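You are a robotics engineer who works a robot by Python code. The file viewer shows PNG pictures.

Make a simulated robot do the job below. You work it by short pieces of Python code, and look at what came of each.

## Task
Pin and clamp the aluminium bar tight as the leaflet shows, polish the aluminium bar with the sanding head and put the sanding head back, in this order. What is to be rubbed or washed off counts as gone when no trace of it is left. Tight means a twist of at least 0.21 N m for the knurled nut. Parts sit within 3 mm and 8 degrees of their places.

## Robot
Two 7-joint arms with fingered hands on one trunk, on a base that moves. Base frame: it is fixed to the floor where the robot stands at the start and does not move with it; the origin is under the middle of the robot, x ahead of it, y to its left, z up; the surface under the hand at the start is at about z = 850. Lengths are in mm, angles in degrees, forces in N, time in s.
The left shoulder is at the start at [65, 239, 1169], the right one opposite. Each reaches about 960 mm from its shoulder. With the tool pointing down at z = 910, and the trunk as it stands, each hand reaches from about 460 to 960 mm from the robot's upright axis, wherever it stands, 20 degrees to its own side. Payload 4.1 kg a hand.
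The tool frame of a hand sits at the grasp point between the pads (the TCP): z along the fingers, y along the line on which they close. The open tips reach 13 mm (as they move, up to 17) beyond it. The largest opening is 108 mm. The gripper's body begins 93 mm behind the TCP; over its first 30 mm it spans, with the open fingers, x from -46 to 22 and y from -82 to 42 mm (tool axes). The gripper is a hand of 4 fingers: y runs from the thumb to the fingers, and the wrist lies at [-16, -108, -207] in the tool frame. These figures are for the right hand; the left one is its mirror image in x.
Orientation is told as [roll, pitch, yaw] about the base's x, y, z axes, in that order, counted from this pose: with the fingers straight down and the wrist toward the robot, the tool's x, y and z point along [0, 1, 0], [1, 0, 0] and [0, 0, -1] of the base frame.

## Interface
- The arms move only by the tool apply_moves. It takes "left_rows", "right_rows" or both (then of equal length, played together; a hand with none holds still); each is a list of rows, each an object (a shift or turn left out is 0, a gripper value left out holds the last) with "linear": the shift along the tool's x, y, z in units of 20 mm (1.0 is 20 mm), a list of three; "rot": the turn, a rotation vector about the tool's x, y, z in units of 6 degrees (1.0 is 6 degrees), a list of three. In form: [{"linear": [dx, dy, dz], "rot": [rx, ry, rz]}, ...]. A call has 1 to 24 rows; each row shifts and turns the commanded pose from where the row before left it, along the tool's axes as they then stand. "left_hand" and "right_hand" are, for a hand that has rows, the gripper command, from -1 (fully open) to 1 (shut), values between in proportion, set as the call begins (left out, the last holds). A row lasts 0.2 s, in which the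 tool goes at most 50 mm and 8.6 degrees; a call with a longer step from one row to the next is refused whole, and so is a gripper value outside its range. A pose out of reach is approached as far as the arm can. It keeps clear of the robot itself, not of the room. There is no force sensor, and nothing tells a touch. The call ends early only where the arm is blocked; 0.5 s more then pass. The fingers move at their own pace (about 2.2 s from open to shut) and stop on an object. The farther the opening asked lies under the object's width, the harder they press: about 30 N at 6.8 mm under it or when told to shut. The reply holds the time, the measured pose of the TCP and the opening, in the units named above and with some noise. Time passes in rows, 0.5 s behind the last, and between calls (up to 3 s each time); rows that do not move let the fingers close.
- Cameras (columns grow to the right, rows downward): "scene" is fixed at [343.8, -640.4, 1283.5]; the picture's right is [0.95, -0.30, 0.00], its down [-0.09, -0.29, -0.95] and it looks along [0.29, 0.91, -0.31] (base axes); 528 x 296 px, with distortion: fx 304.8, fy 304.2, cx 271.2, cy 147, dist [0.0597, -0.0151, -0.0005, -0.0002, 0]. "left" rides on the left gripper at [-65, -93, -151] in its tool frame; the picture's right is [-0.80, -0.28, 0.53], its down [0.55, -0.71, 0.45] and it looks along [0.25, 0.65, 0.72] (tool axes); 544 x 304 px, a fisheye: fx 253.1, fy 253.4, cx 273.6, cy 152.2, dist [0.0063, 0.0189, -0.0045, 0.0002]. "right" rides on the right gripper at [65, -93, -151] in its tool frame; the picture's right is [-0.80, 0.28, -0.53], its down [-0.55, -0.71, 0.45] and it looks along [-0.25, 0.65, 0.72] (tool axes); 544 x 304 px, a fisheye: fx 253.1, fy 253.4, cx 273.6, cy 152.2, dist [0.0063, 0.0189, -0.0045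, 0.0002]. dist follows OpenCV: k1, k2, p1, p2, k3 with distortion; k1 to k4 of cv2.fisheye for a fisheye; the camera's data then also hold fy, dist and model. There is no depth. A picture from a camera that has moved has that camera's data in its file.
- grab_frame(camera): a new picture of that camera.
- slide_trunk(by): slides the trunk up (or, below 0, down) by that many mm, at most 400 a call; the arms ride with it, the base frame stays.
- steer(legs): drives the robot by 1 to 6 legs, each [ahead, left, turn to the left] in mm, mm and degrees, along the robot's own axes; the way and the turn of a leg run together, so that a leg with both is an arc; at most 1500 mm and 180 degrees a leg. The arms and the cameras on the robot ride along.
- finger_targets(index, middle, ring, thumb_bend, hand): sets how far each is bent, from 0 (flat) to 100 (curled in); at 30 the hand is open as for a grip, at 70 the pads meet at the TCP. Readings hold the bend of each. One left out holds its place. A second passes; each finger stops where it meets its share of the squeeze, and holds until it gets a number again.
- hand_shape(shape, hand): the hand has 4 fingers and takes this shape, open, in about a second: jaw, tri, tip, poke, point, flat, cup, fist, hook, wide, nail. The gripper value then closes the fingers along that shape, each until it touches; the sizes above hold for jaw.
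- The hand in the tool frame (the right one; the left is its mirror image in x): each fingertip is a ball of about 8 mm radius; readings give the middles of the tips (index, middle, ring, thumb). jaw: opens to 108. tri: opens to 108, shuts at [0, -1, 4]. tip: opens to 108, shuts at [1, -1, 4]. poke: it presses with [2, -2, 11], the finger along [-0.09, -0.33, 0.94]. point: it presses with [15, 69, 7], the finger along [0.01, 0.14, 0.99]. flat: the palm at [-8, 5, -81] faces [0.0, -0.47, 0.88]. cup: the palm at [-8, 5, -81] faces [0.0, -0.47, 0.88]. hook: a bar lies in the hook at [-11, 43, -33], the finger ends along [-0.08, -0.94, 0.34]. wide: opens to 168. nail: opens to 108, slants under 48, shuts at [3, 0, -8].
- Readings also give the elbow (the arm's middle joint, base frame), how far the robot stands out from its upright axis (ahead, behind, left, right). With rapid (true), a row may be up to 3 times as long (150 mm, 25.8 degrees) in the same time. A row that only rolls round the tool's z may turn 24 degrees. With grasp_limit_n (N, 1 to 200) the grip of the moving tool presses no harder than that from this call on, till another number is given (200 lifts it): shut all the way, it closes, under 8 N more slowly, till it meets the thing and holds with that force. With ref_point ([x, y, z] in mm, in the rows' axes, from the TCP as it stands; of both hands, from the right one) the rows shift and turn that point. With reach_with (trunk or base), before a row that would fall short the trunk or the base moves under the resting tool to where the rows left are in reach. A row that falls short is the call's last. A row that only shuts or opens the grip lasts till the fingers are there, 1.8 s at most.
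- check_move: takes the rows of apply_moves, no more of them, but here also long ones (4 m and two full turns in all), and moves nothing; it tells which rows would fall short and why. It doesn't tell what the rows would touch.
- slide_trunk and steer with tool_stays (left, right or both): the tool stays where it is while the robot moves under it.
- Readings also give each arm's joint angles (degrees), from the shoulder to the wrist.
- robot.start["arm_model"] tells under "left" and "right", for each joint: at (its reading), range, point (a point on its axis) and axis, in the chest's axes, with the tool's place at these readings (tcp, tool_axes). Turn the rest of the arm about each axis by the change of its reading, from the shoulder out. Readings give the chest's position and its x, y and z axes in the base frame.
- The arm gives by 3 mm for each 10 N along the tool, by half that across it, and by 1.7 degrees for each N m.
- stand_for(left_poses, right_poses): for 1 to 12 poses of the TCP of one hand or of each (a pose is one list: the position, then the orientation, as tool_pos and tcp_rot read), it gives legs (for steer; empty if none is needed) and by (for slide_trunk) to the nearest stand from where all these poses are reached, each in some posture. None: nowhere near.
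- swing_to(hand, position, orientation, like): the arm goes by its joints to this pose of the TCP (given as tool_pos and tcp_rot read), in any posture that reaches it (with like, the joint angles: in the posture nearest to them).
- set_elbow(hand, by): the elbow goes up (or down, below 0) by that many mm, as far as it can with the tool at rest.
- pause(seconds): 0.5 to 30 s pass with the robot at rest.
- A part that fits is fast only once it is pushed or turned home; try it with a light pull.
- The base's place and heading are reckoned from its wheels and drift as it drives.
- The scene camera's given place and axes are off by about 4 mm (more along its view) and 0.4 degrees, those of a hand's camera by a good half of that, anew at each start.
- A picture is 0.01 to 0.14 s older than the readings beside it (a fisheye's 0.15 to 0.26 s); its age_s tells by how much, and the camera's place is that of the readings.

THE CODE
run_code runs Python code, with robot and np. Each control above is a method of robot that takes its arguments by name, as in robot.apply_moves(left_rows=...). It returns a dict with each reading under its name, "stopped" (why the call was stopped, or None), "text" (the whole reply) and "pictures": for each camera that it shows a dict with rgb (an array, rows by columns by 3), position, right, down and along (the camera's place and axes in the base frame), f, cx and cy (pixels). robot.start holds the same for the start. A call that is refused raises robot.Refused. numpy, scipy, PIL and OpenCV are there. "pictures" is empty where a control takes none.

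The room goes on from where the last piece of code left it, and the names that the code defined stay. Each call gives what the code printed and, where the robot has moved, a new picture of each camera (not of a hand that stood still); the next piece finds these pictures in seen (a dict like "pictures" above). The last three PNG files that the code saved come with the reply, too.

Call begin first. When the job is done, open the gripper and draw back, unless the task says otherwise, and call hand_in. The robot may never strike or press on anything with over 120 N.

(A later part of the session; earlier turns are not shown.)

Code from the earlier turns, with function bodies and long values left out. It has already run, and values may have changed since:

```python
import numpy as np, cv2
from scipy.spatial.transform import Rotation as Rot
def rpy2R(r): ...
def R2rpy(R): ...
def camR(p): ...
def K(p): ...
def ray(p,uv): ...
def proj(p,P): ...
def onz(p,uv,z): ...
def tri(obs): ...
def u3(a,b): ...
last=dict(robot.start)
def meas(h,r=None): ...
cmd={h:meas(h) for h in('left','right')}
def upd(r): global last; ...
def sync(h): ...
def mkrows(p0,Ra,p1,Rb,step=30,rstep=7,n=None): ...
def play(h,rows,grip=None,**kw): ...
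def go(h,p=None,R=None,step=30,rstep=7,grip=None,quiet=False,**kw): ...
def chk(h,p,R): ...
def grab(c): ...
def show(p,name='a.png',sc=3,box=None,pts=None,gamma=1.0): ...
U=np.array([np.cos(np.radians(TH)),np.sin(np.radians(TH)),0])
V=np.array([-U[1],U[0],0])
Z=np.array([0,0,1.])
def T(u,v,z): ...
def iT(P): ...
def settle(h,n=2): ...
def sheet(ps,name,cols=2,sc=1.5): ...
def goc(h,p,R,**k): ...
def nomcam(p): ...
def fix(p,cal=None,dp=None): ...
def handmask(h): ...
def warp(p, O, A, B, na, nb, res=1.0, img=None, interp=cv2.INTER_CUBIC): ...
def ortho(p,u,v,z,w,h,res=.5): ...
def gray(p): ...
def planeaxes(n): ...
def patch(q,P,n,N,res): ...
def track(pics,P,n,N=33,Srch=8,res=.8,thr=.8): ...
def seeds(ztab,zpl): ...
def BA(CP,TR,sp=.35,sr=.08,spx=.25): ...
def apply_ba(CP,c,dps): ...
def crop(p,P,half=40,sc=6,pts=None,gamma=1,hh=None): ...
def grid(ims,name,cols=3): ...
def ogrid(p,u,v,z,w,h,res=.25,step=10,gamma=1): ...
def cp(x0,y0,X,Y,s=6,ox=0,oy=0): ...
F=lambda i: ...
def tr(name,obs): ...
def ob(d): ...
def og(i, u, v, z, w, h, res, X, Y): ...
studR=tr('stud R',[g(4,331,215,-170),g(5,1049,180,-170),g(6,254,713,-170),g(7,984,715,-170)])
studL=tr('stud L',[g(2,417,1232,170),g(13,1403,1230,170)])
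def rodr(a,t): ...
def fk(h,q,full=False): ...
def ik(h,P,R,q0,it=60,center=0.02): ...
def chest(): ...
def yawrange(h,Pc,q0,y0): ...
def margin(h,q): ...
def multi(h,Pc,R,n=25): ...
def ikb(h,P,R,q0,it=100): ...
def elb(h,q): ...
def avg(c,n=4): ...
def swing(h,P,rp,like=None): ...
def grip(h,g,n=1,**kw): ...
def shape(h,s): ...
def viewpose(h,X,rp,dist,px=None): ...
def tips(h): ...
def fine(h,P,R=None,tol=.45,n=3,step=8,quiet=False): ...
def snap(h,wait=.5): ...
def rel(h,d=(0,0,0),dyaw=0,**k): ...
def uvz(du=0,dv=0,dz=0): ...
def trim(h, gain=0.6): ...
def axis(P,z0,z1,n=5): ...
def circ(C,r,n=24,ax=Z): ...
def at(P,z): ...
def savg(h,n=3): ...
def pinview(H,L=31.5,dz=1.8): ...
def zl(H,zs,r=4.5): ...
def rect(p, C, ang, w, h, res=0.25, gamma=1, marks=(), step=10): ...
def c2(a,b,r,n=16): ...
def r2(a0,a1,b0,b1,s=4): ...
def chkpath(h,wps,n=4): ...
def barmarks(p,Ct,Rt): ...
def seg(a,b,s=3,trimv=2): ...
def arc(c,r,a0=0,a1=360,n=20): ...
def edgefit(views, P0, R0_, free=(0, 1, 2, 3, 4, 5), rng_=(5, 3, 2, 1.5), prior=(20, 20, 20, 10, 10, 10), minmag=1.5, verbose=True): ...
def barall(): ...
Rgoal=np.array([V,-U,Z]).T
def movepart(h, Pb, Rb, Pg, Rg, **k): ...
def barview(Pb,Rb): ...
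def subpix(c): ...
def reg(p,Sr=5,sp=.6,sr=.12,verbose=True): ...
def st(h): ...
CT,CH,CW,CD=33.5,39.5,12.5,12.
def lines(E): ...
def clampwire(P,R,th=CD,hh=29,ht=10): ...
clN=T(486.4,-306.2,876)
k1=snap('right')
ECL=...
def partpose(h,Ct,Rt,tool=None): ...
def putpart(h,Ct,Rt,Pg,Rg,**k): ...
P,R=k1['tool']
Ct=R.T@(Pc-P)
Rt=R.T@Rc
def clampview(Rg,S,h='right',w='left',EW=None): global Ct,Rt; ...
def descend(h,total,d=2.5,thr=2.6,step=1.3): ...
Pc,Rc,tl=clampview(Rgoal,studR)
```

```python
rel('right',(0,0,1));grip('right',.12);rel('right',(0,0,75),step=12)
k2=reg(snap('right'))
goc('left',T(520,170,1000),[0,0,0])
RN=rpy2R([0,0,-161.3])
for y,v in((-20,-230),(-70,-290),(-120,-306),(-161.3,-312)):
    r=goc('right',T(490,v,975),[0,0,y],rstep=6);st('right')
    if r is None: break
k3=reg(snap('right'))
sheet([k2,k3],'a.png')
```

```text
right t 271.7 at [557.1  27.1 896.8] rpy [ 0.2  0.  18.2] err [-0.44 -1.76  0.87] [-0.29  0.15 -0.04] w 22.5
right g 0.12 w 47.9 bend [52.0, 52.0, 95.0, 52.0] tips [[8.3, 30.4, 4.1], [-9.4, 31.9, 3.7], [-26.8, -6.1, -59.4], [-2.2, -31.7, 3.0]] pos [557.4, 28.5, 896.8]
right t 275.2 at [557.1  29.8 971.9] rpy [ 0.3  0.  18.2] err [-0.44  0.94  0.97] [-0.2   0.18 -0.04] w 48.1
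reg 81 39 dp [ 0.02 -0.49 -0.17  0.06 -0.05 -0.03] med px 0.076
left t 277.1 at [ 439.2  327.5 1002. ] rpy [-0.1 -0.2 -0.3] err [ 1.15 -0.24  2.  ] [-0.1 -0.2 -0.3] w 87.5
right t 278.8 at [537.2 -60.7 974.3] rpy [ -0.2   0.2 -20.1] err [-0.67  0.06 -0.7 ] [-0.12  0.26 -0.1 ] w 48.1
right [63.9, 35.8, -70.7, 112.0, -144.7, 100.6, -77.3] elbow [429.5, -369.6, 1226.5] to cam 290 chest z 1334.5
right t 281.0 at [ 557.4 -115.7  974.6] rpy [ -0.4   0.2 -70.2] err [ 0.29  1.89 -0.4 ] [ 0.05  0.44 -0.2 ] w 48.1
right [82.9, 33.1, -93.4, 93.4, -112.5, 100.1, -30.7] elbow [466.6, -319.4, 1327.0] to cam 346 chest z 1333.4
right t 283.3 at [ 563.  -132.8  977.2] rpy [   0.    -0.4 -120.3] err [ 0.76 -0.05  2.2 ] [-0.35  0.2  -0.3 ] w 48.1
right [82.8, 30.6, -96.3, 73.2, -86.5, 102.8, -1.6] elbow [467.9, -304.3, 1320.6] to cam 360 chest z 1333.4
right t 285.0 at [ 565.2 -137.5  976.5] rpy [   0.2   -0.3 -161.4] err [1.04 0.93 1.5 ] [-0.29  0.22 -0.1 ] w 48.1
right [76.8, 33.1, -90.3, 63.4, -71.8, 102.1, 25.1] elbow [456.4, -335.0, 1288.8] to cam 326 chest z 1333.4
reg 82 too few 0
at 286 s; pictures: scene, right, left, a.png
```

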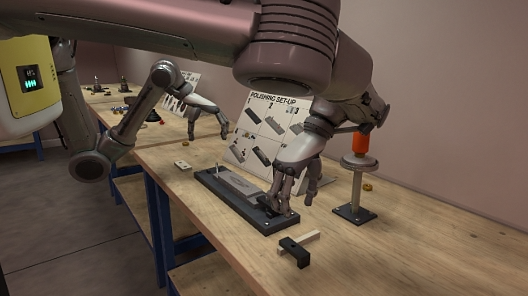

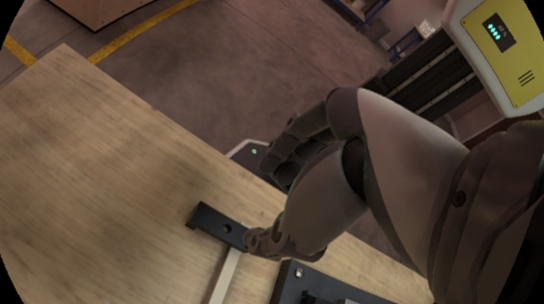

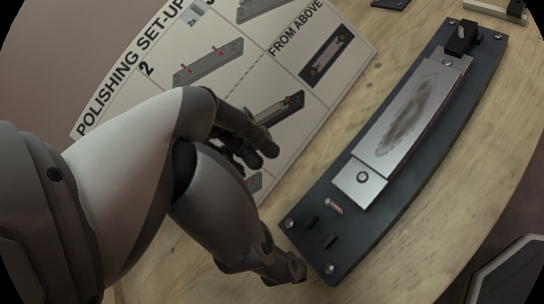

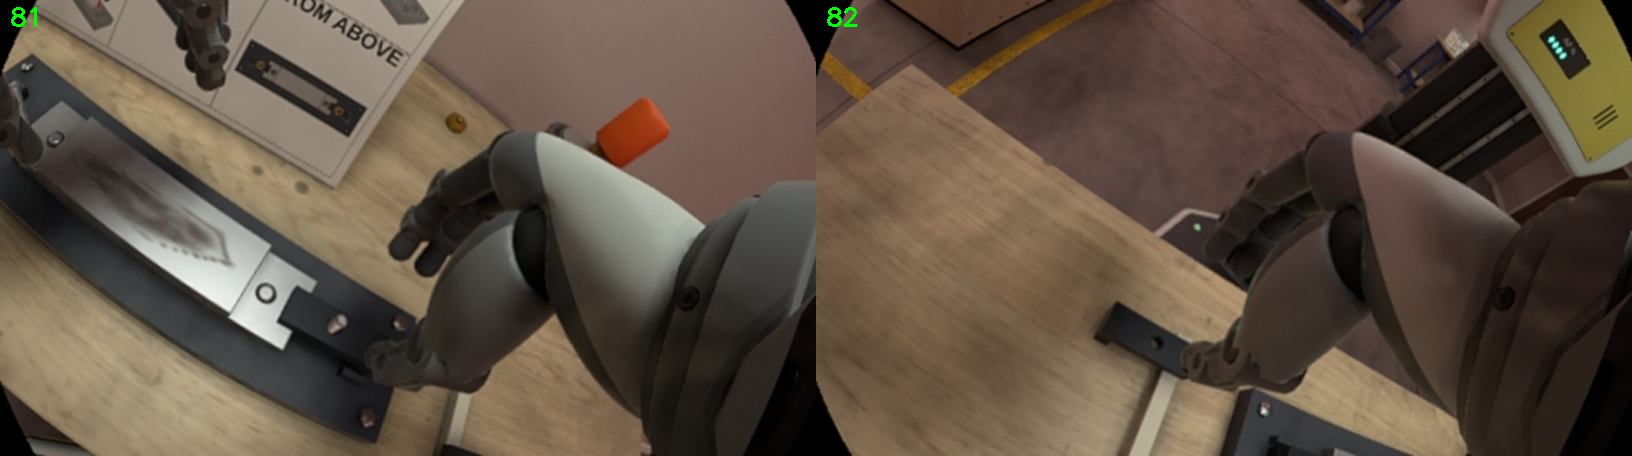

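```python
print(iT(k3['tool'][0]))
EH2=np.r_[seg((-CH,-CW,0),(12,-CW,0),2),seg((-CH,CW,0),(12,CW,0),2),seg((-CH,-CW,0),(-CH,CW,0),2),arc((0,0,0),5.,n=14)]
Pq,Rq=edgefit([(k3,EH2)],clN,Rgoal,free=(0,1,5),rng_=(3,2,1.5),minmag=1);print(iT(Pq))
Gp=at((clN+Pq)/2-6*V,875.3)
trim('right');go('right',at(Gp,930),RN,step=12);trim('right',.5);sc_=grab('scene');go('right',at(Gp,900),RN,step=10);trim('right',.5);go('right',Gp,RN,step=5);st('right')
p=snap('right');print(iT(p['tool'][0]-Gp),last['right_fingertips'])
grid([crop(p,clN,70,6,np.r_[clampwire(clN,Rgoal,10,27.5),tips('right')],gamma=.55,hh=62),crop(k3,clN,50,8,np.r_[clampwire(clN,Rgoal,10,27.5)],gamma=.55,hh=45)],'a.png',2)
```

```text
[ 490.33 -311.16  975.85]
fit dx [2.46 4.17 0.   0.   0.   0.43] sd [0.11 0.11 0.34] n [73] of [73] med 0.3
[ 490.07 -303.04  876.  ]
right t 286.7 at [ 562.  -138.5  929.7] rpy [   0.2   -0.2 -161.3] err [-0.05 -0.81 -0.3 ] [-0.25  0.13  0.  ] w 48.1
right t 287.6 at [ 562.6 -137.9  899.5] rpy [   0.2   -0.3 -161.3] err [ 0.55 -0.21 -0.5 ] [-0.29  0.22  0.  ] w 48.1
right t 289.0 at [ 561.5 -137.9  875.3] rpy [  -0.3   -0.1 -161.3] err [-0.55 -0.21  0.  ] [ 0.25  0.19 -0.  ] w 48.1
right [69.9, 26.8, -93.1, 52.8, -75.7, 96.0, 18.8] elbow [449.7, -307.4, 1229.9] to cam 354 chest z 1333.4
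[-1.06 -0.15 -0.12] [[8.3, 30.4, 4.1], [-9.3, 31.4, 3.8], [-26.8, -6.1, -59.4], [-2.2, -31.7, 3.0]]
at 289 s; pictures: scene, right, a.png
```

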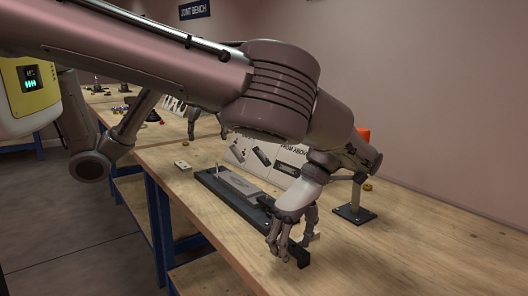

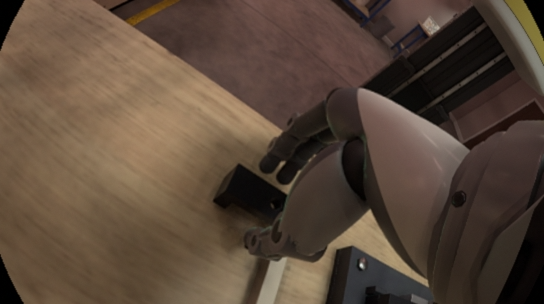

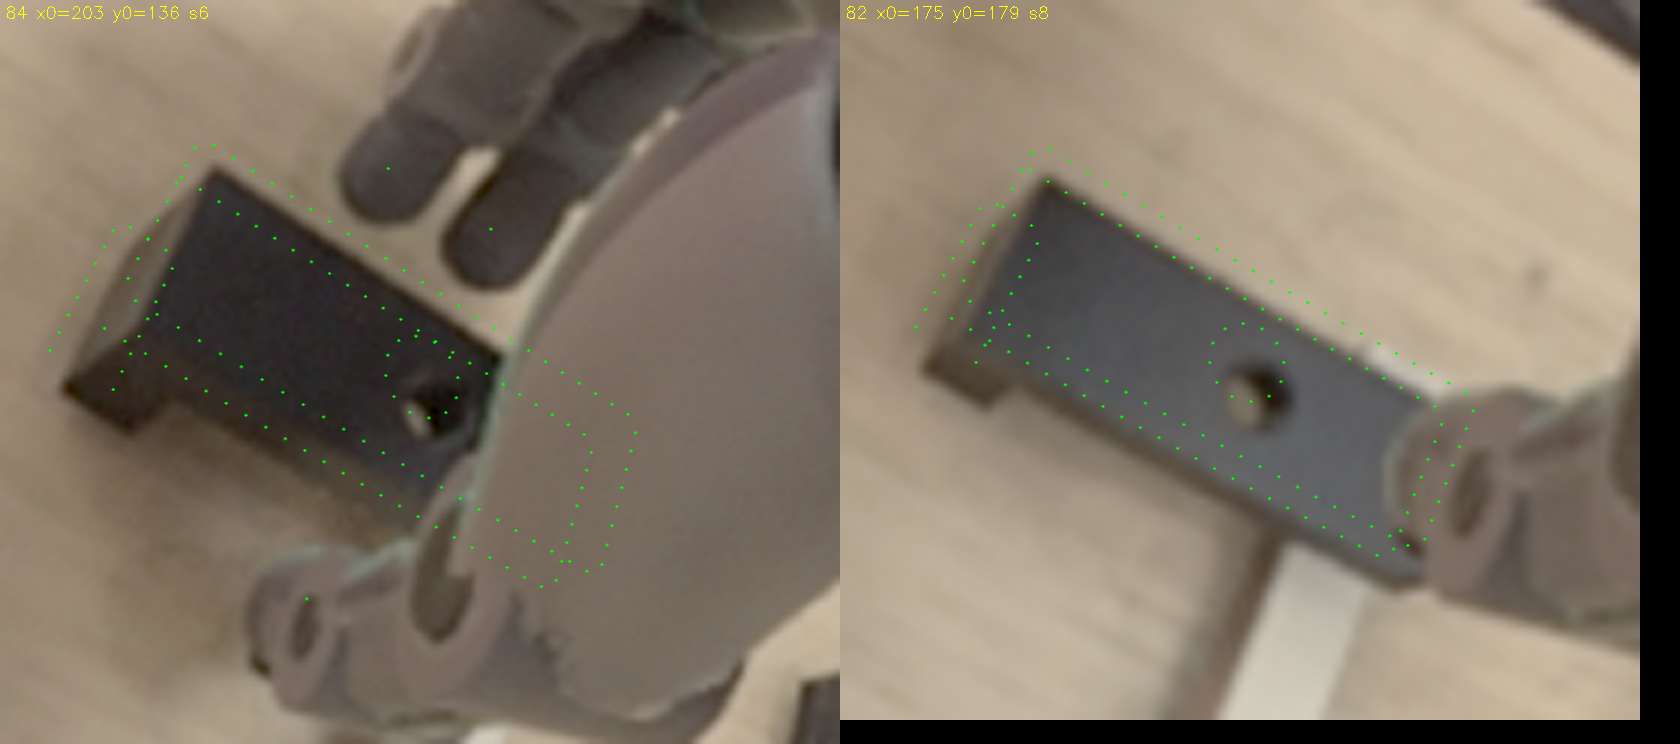

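```python
rel('right',uvz(.8,0,0));grip('right',1,grasp_limit_n=15);grip('right',1,n=3)
k0=snap('right')
rel('right',(0,0,12),step=3);rel('right',(0,0,30),step=8);k1=snap('right');print(last['right_fingertips'])
P,R=k1['tool'];Pq,Rq=edgefit([(k1,EH2[(EH2[:,0]<-8)|(np.hypot(EH2[:,0],EH2[:,1])<6)&(EH2[:,0]<2)])],at(clN+uvz(3.7,3.2),P[2]+.8),Rgoal,free=(0,1,5),rng_=(3,2,1.5),minmag=1)
Ct=R.T@(Pq-P);Rt=R.T@Rq;print(Ct)
grid([crop(q,q['tool'][0],62,6,clampwire(q['tool'][0]+q['tool'][1]@Ct,q['tool'][1]@Rt,10,27.5),gamma=.55) for q in(k0,k1)],'a.png',2)
```

```text
right t 289.7 at [ 561.4 -138.3  875.1] rpy [  -0.3   -0.1 -161.3] err [-1.41 -0.87 -0.2 ] [ 0.25  0.19 -0.  ] w 48.1
right g 1 w 21.0 bend [63.0, 64.0, 97.0, 61.0] tips [[9.3, 16.8, 3.0], [-10.2, 16.5, 4.1], [-26.9, -7.1, -64.8], [-0.2, -20.3, 2.9]] pos [563.0, -137.4, 875.1]
right g 1 w 20.8 bend [63.0, 64.0, 100.0, 60.0] tips [[10.1, 16.0, 3.8], [-8.7, 17.2, 3.5], [-26.2, -3.2, -70.5], [-0.2, -20.3, 2.9]] pos [562.8, -137.5, 875.1]
right t 294.5 at [ 562.7 -137.9  887.9] rpy [  -0.3    0.  -161.3] err [-0.11 -0.47  0.6 ] [ 0.28  0.1  -0.  ] w 20.1
right t 295.8 at [ 562.3 -137.8  917.2] rpy [  -0.3    0.  -161.3] err [-0.51 -0.37 -0.1 ] [ 0.28  0.1  -0.  ] w 20.1
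[[9.5, 15.9, 4.4], [-8.7, 17.2, 3.5], [-26.2, -3.2, -70.5], [-0.2, -20.3, 2.9]]
fit dx [ 1.65 -0.44  0.    0.    0.    0.52] sd [0.13 0.09 0.3 ] n [49] of [50] med 0.2
[-7.26 -3.05 -0.76]
at 296 s; pictures: scene, right, a.png
```

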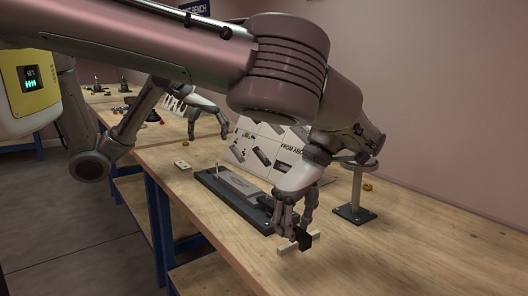

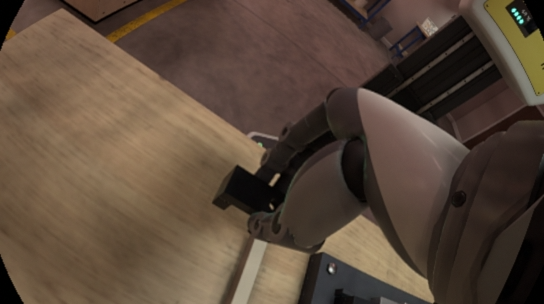

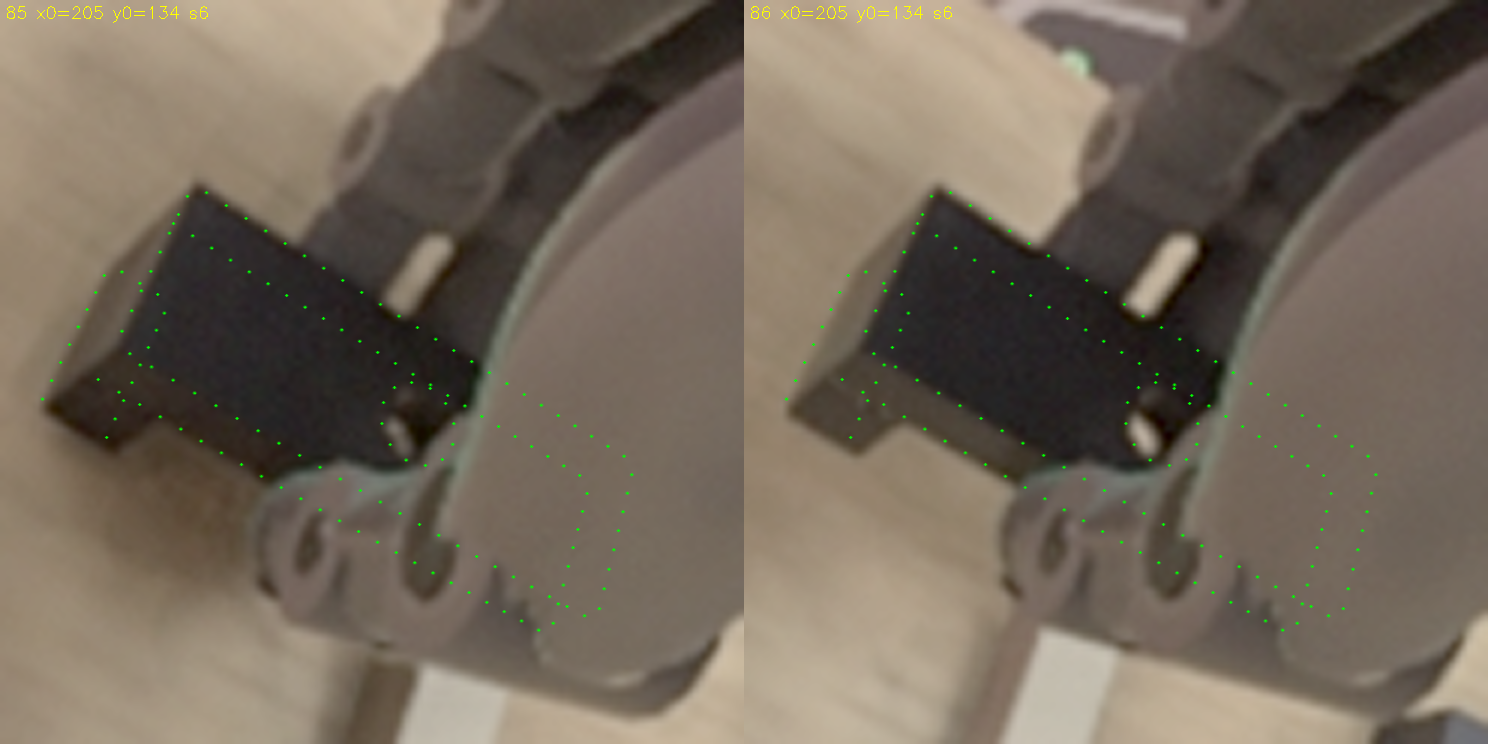

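```python
goc('left',T(520,340,985),[-10,-15,-8]);st('left')
rel('right',(0,0,65),step=15)
CR2=[k3]
for y,u,v in((-140,490,-250),(-110,490,-170),(-80,500,-120),(-50,510,-90),(-15,520,-60),(18.7,535,0)):
    r=goc('right',T(u,v,985),[0,0,y],rstep=6,step=20);st('right')
    if r is None: break
    CR2.append(snap('right'))
sheet(CR2[1:],'a.png')
```

```text
left t 298.1 at [384.2 490.9 987. ] rpy [ -9.9 -14.9  -8.2] err [0.66 2.13 2.  ] [ 0.11  0.09 -0.17] w 87.5
left [-12.5, 17.7, 43.9, 132.4, 62.9, -88.9, -18.9] elbow [3.2, 375.1, 981.1] to cam 1113 chest z 1333.3
right t 300.3 at [ 562.7 -138.8  985. ] rpy [  -0.3   -0.1 -161.3] err [-0.11 -1.37  2.7 ] [ 0.25  0.19 -0.  ] w 20.8
right t 301.6 at [544.  -82.2 984.1] rpy [  -0.1   -0.1 -140.1] err [-0.29 -2.5  -0.9 ] [ 0.01  0.14 -0.1 ] w 20.0
right [82.4, 26.5, -94.8, 68.1, -75.2, 102.4, 16.1] elbow [471.8, -279.9, 1308.2] to cam 383 chest z 1333.4
right t 303.6 at [516.9  -4.6 985.1] rpy [   0.     0.  -110.2] err [-1.74 -0.67  0.1 ] [ 0.   0.  -0.2] w 19.7
right [89.7, 15.4, -100.1, 71.8, -80.8, 100.7, 1.6] elbow [475.2, -194.8, 1334.0] to cam 467 chest z 1334.7
right t 305.6 at [510.5  44.9 986.5] rpy [ -0.1   0.3 -80.2] err [-1.58 -1.74  1.5 ] [ 0.28  0.15 -0.2 ] w 19.3
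right [94.6, 9.2, -101.6, 76.0, -90.7, 97.4, -15.8] elbow [466.3, -142.3, 1356.6] to cam 518 chest z 1334.7
right t 307.7 at [510.   75.7 985. ] rpy [  0.   -0.2 -50. ] err [-1.93 -2.56  0.  ] [-0.15 -0.13 -0.  ] w 19.3
right [99.1, 7.4, -103.4, 83.7, -101.9, 89.8, -32.3] elbow [457.5, -126.7, 1379.0] to cam 535 chest z 1334.7
right t 309.9 at [511.2 107.9 986. ] rpy [  0.3   0.1 -15.1] err [-0.59 -1.99  1.  ] [ 0.32  0.02 -0.1 ] w 19.3
right [102.8, 9.4, -105.2, 93.2, -115.4, 75.4, -51.1] elbow [459.4, -132.1, 1408.4] to cam 536 chest z 1334.7
right t 312.1 at [505.4 169.7 985.8] rpy [-0.2  0.1 18.8] err [-1.36 -1.83  0.8 ] [-0.22  0.03  0.1 ] w 19.8
right [104.4, 9.1, -105.6, 93.2, -123.6, 56.9, -74.3] elbow [456.1, -126.5, 1418.0] to cam 543 chest z 1334.7
at 313 s; pictures: scene, right, left, a.png
```

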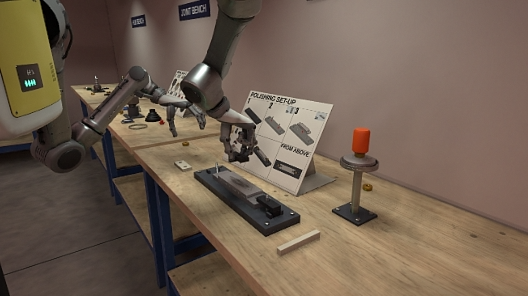

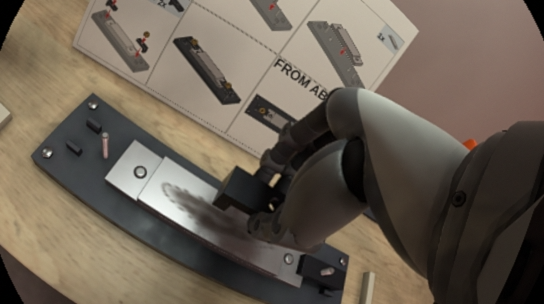

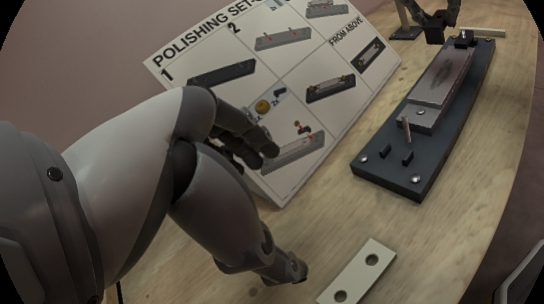

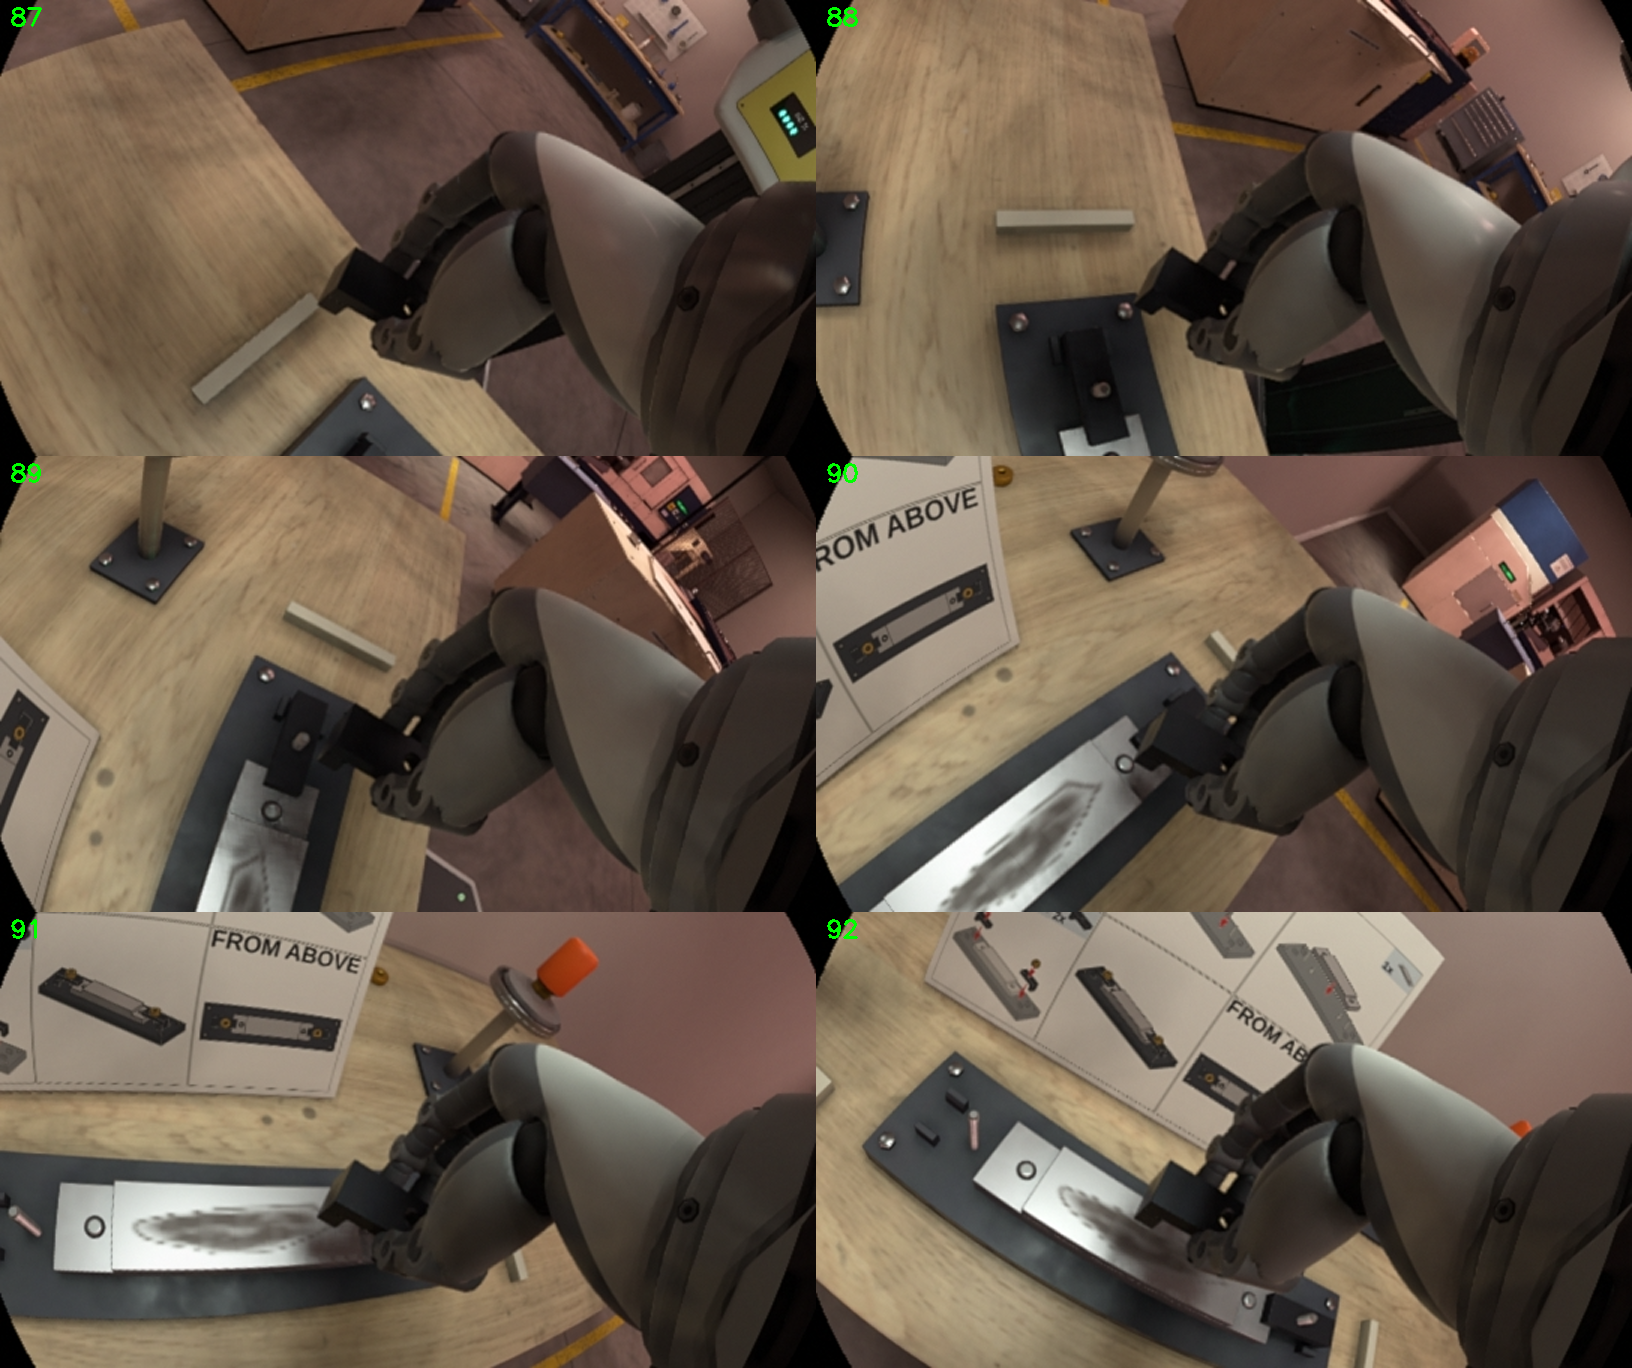

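```python
RgL=np.array([-V,U,Z]).T
R=RgL@Rt.T;print(chk('right',at(studL,933)-R@Ct,R)[:200])
putpart('right',Ct,Rt,at(studL,975),RgL,step=20);trim('right');putpart('right',Ct,Rt,at(studL,933),RgL,step=10);st('right')
Pc,Rc,tl=clampview(RgL,studL)
```

```text
every row is in reach
right fingertips at the last pose, as now bent (base frame): [[471.0, 332.0, 929.0], [478.0, 314.0, 930.0], [463.0, 291.0, 1005.0], [440.0, 311.0, 931.0]]
right t 314.8 at [459.9 317.3 974.9] rpy [-0.2 -0.1 18.4] err [ 0.34 -1.53  0.7 ] [ 0.12 -0.01  0.26] w 20.4
right t 317.1 at [458.4 317.7 932.4] rpy [-0.2 -0.1 17.9] err [-1.16 -1.13  0.2 ] [ 0.12 -0.01 -0.24] w 20.0
right [85.8, -11.6, -87.7, 67.6, -135.7, 71.7, -90.2] elbow [410.8, -39.4, 1267.4] to cam 605 chest z 1331.9
reg 93 40 dp [-0.45  0.86 -0.1  -0.04  0.09  0.04] med px 0.074
reg 94 55 dp [ 0.54  0.13  0.01 -0.05  0.09  0.  ] med px 0.087
clamp [533.28 147.66 933.78] off stud [-1.11  0.23 19.17] axes [[-0.004, -1.0, -0.001], [1.0, -0.004, -0.001], [0.001, -0.001, 1.0]] tool [536.44 154.87 932.99]
at 318 s; pictures: scene, right, a.png
```

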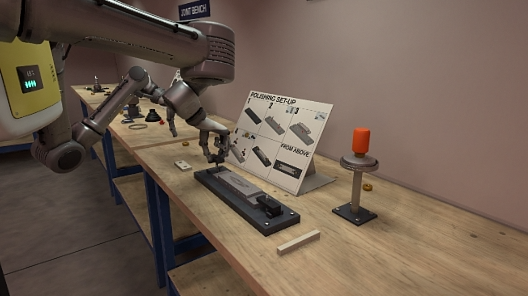

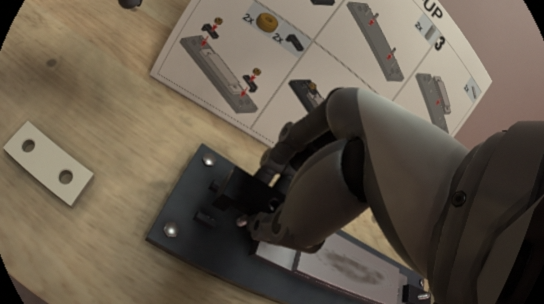

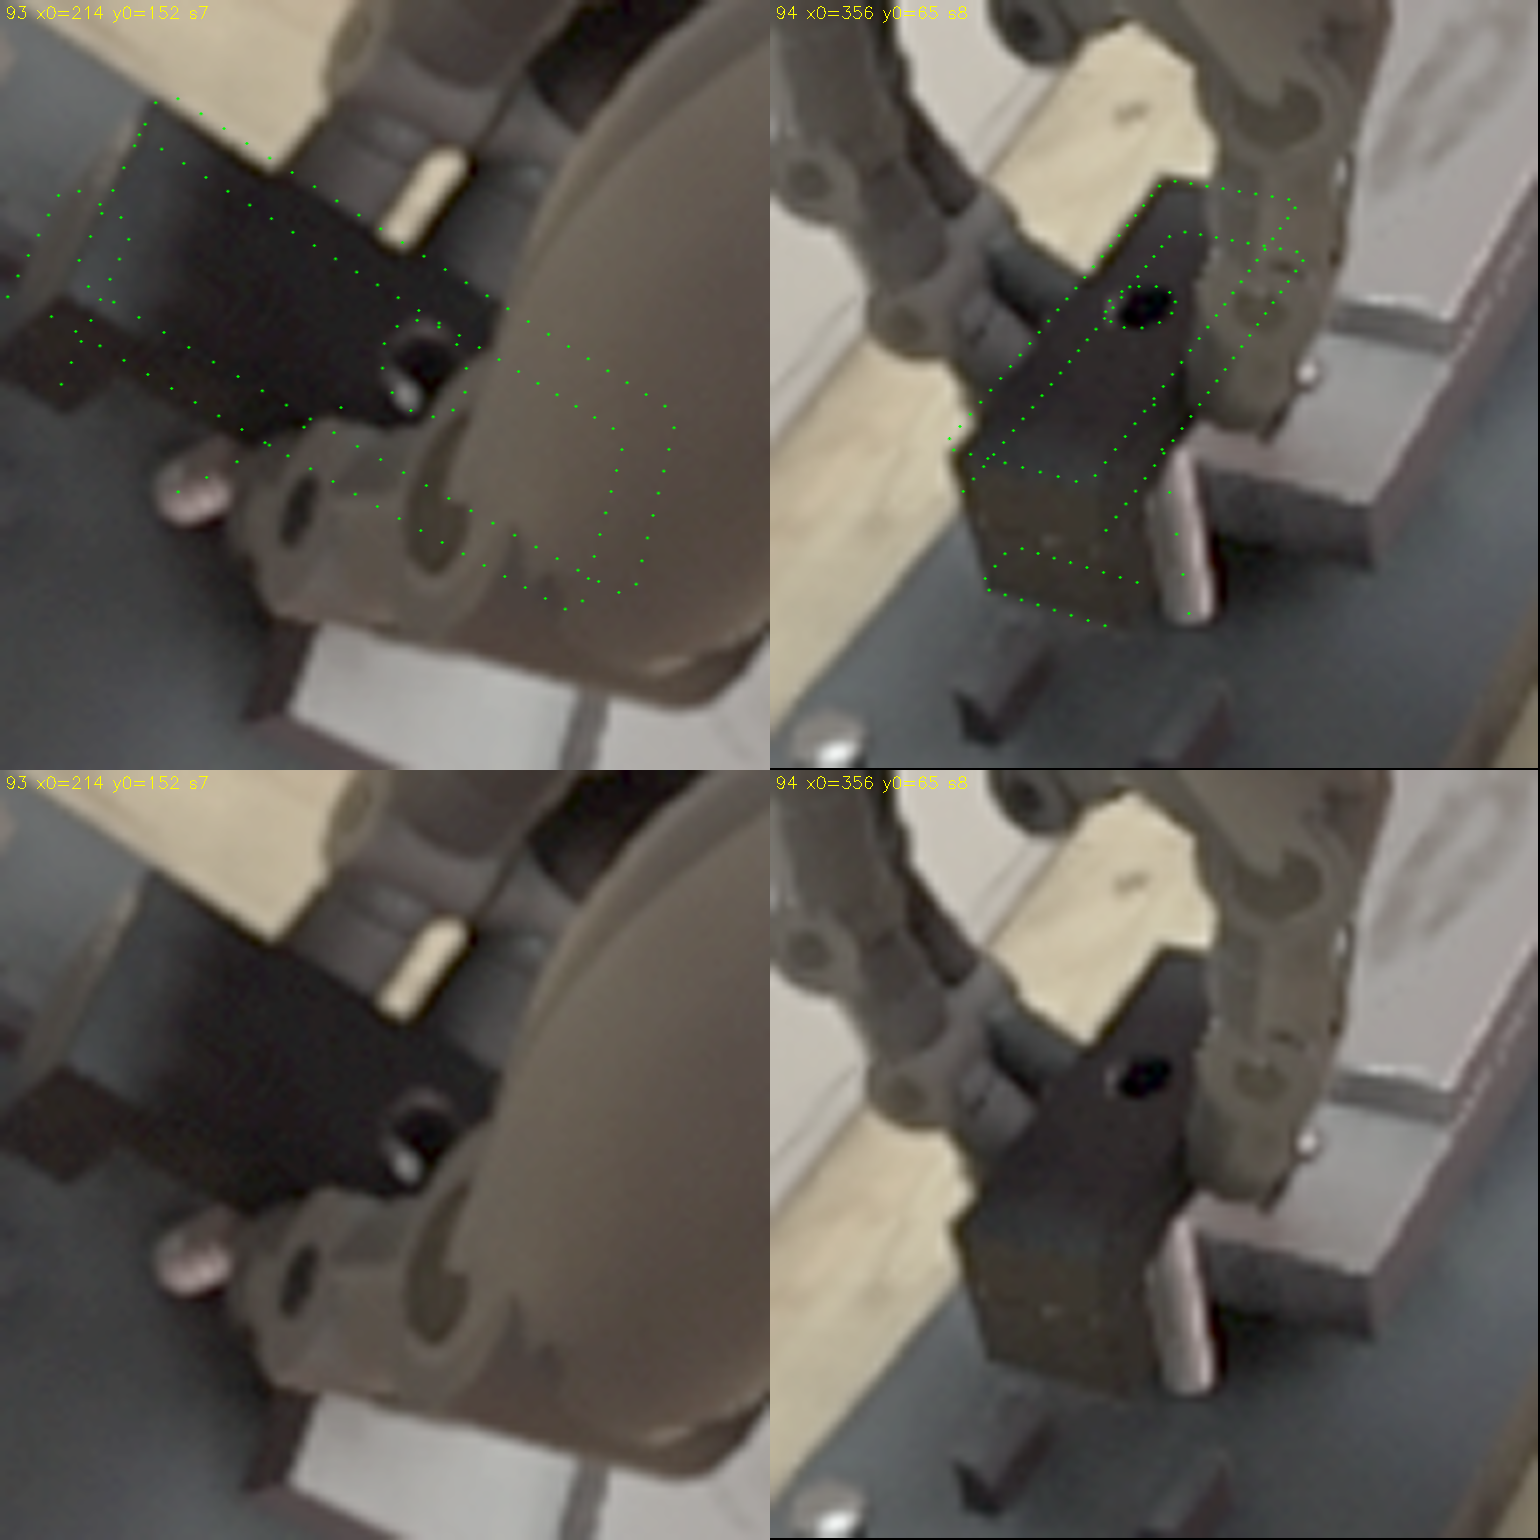

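```python
cmd['right']=tl
rel('right',uvz(1.4,0,-7),step=3)
descend('right',10,2.5)
Pc,Rc,tl=clampview(RgL,studL)
```

```text
right t 319.2 at [459.4 318.9 927.1] rpy [-0.3  0.  17.9] err [-0.39 -0.23  1.11] [-0.05 -0.04 -0.01] w 20.0
  z 923.5 err [0.91 1.27 0.01] w 20.3
  z 921.1 err [0.31 0.07 0.11] w 20.6
  z 920.0 err [1.41 0.47 1.51] w 20.4
  z 916.6 err [-0.59 -0.03  0.61] w 20.3
reg 95 37 dp [-0.12  0.45  0.31 -0.12  0.09 -0.  ] med px 0.09
reg 96 64 dp [ 0.5   0.12 -0.07 -0.06  0.07  0.01] med px 0.061
clamp [534.89 148.17 917.86] off stud [0.5  0.73 3.24] axes [[-0.004, -1.0, -0.001], [1.0, -0.004, -0.002], [0.002, -0.001, 1.0]] tool [538.05 155.38 917.06]
at 324 s; pictures: scene, right, a.png
```

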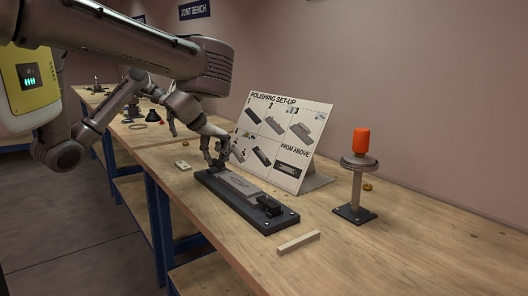

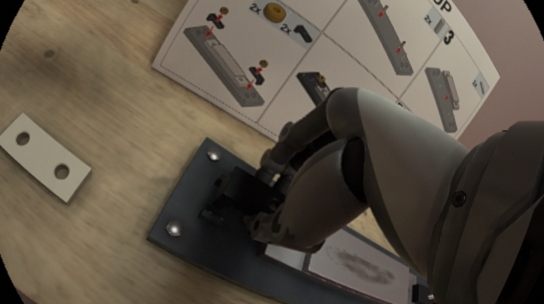

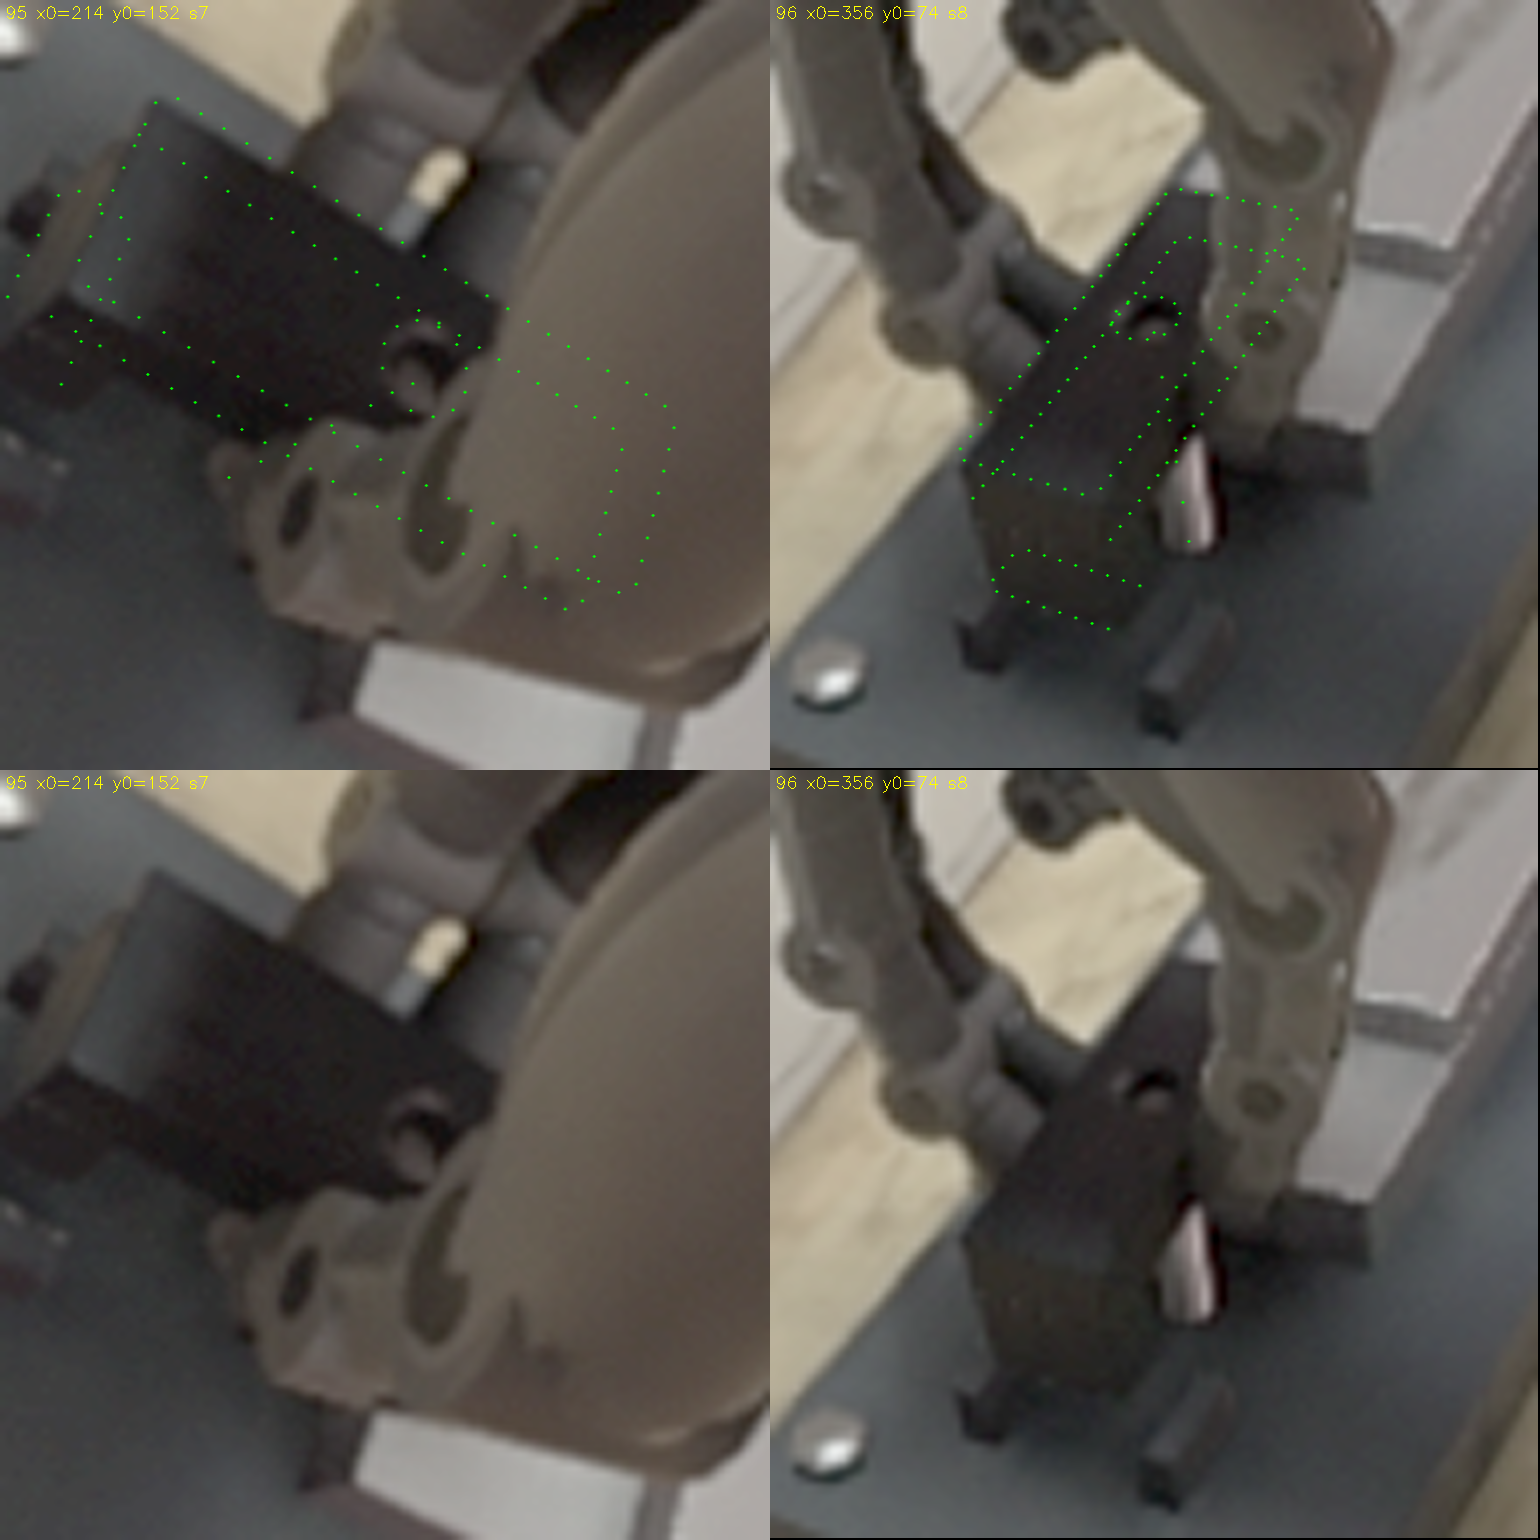

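```python
cmd['right']=tl
rel('right',uvz(0,-.4,-3),step=1.5);descend('right',18.5,3,step=1.5)
Pc,Rc,tl=clampview(RgL,studL)
```

```text
right t 324.9 at [461.  318.9 915. ] rpy [-0.2  0.  17.9] err [ 1.04 -0.4   0.94] [ 0.06 -0.03  0.01] w 20.3
  z 910.3 err [-0.56 -0.3  -0.76] w 20.3
  z 906.6 err [ 0.64 -1.2  -1.46] w 20.3
  z 905.3 err [-0.76 -1.6   0.24] w 20.3
  z 902.1 err [0.54 0.2  0.04] w 20.3
  z 899.4 err [ 0.64 -1.5   0.34] w 20.3
  z 897.7 err [ 0.94 -0.3   1.64] w 20.3
  z 897.6 err [ 0.64 -0.4   2.04] w 20.1
reg 97 33 dp [-0.72 -0.06 -0.23 -0.07  0.11 -0.06] med px 0.075
reg 98 62 dp [ 0.53  0.2  -0.15 -0.07  0.06 -0.  ] med px 0.074
clamp [534.8  147.32 898.3 ] off stud [  0.4   -0.11 -16.31] axes [[-0.004, -1.0, -0.002], [1.0, -0.004, 0.0], [-0.0, -0.002, 1.0]] tool [537.95 154.54 897.52]
at 332 s; pictures: scene, right, a.png
```

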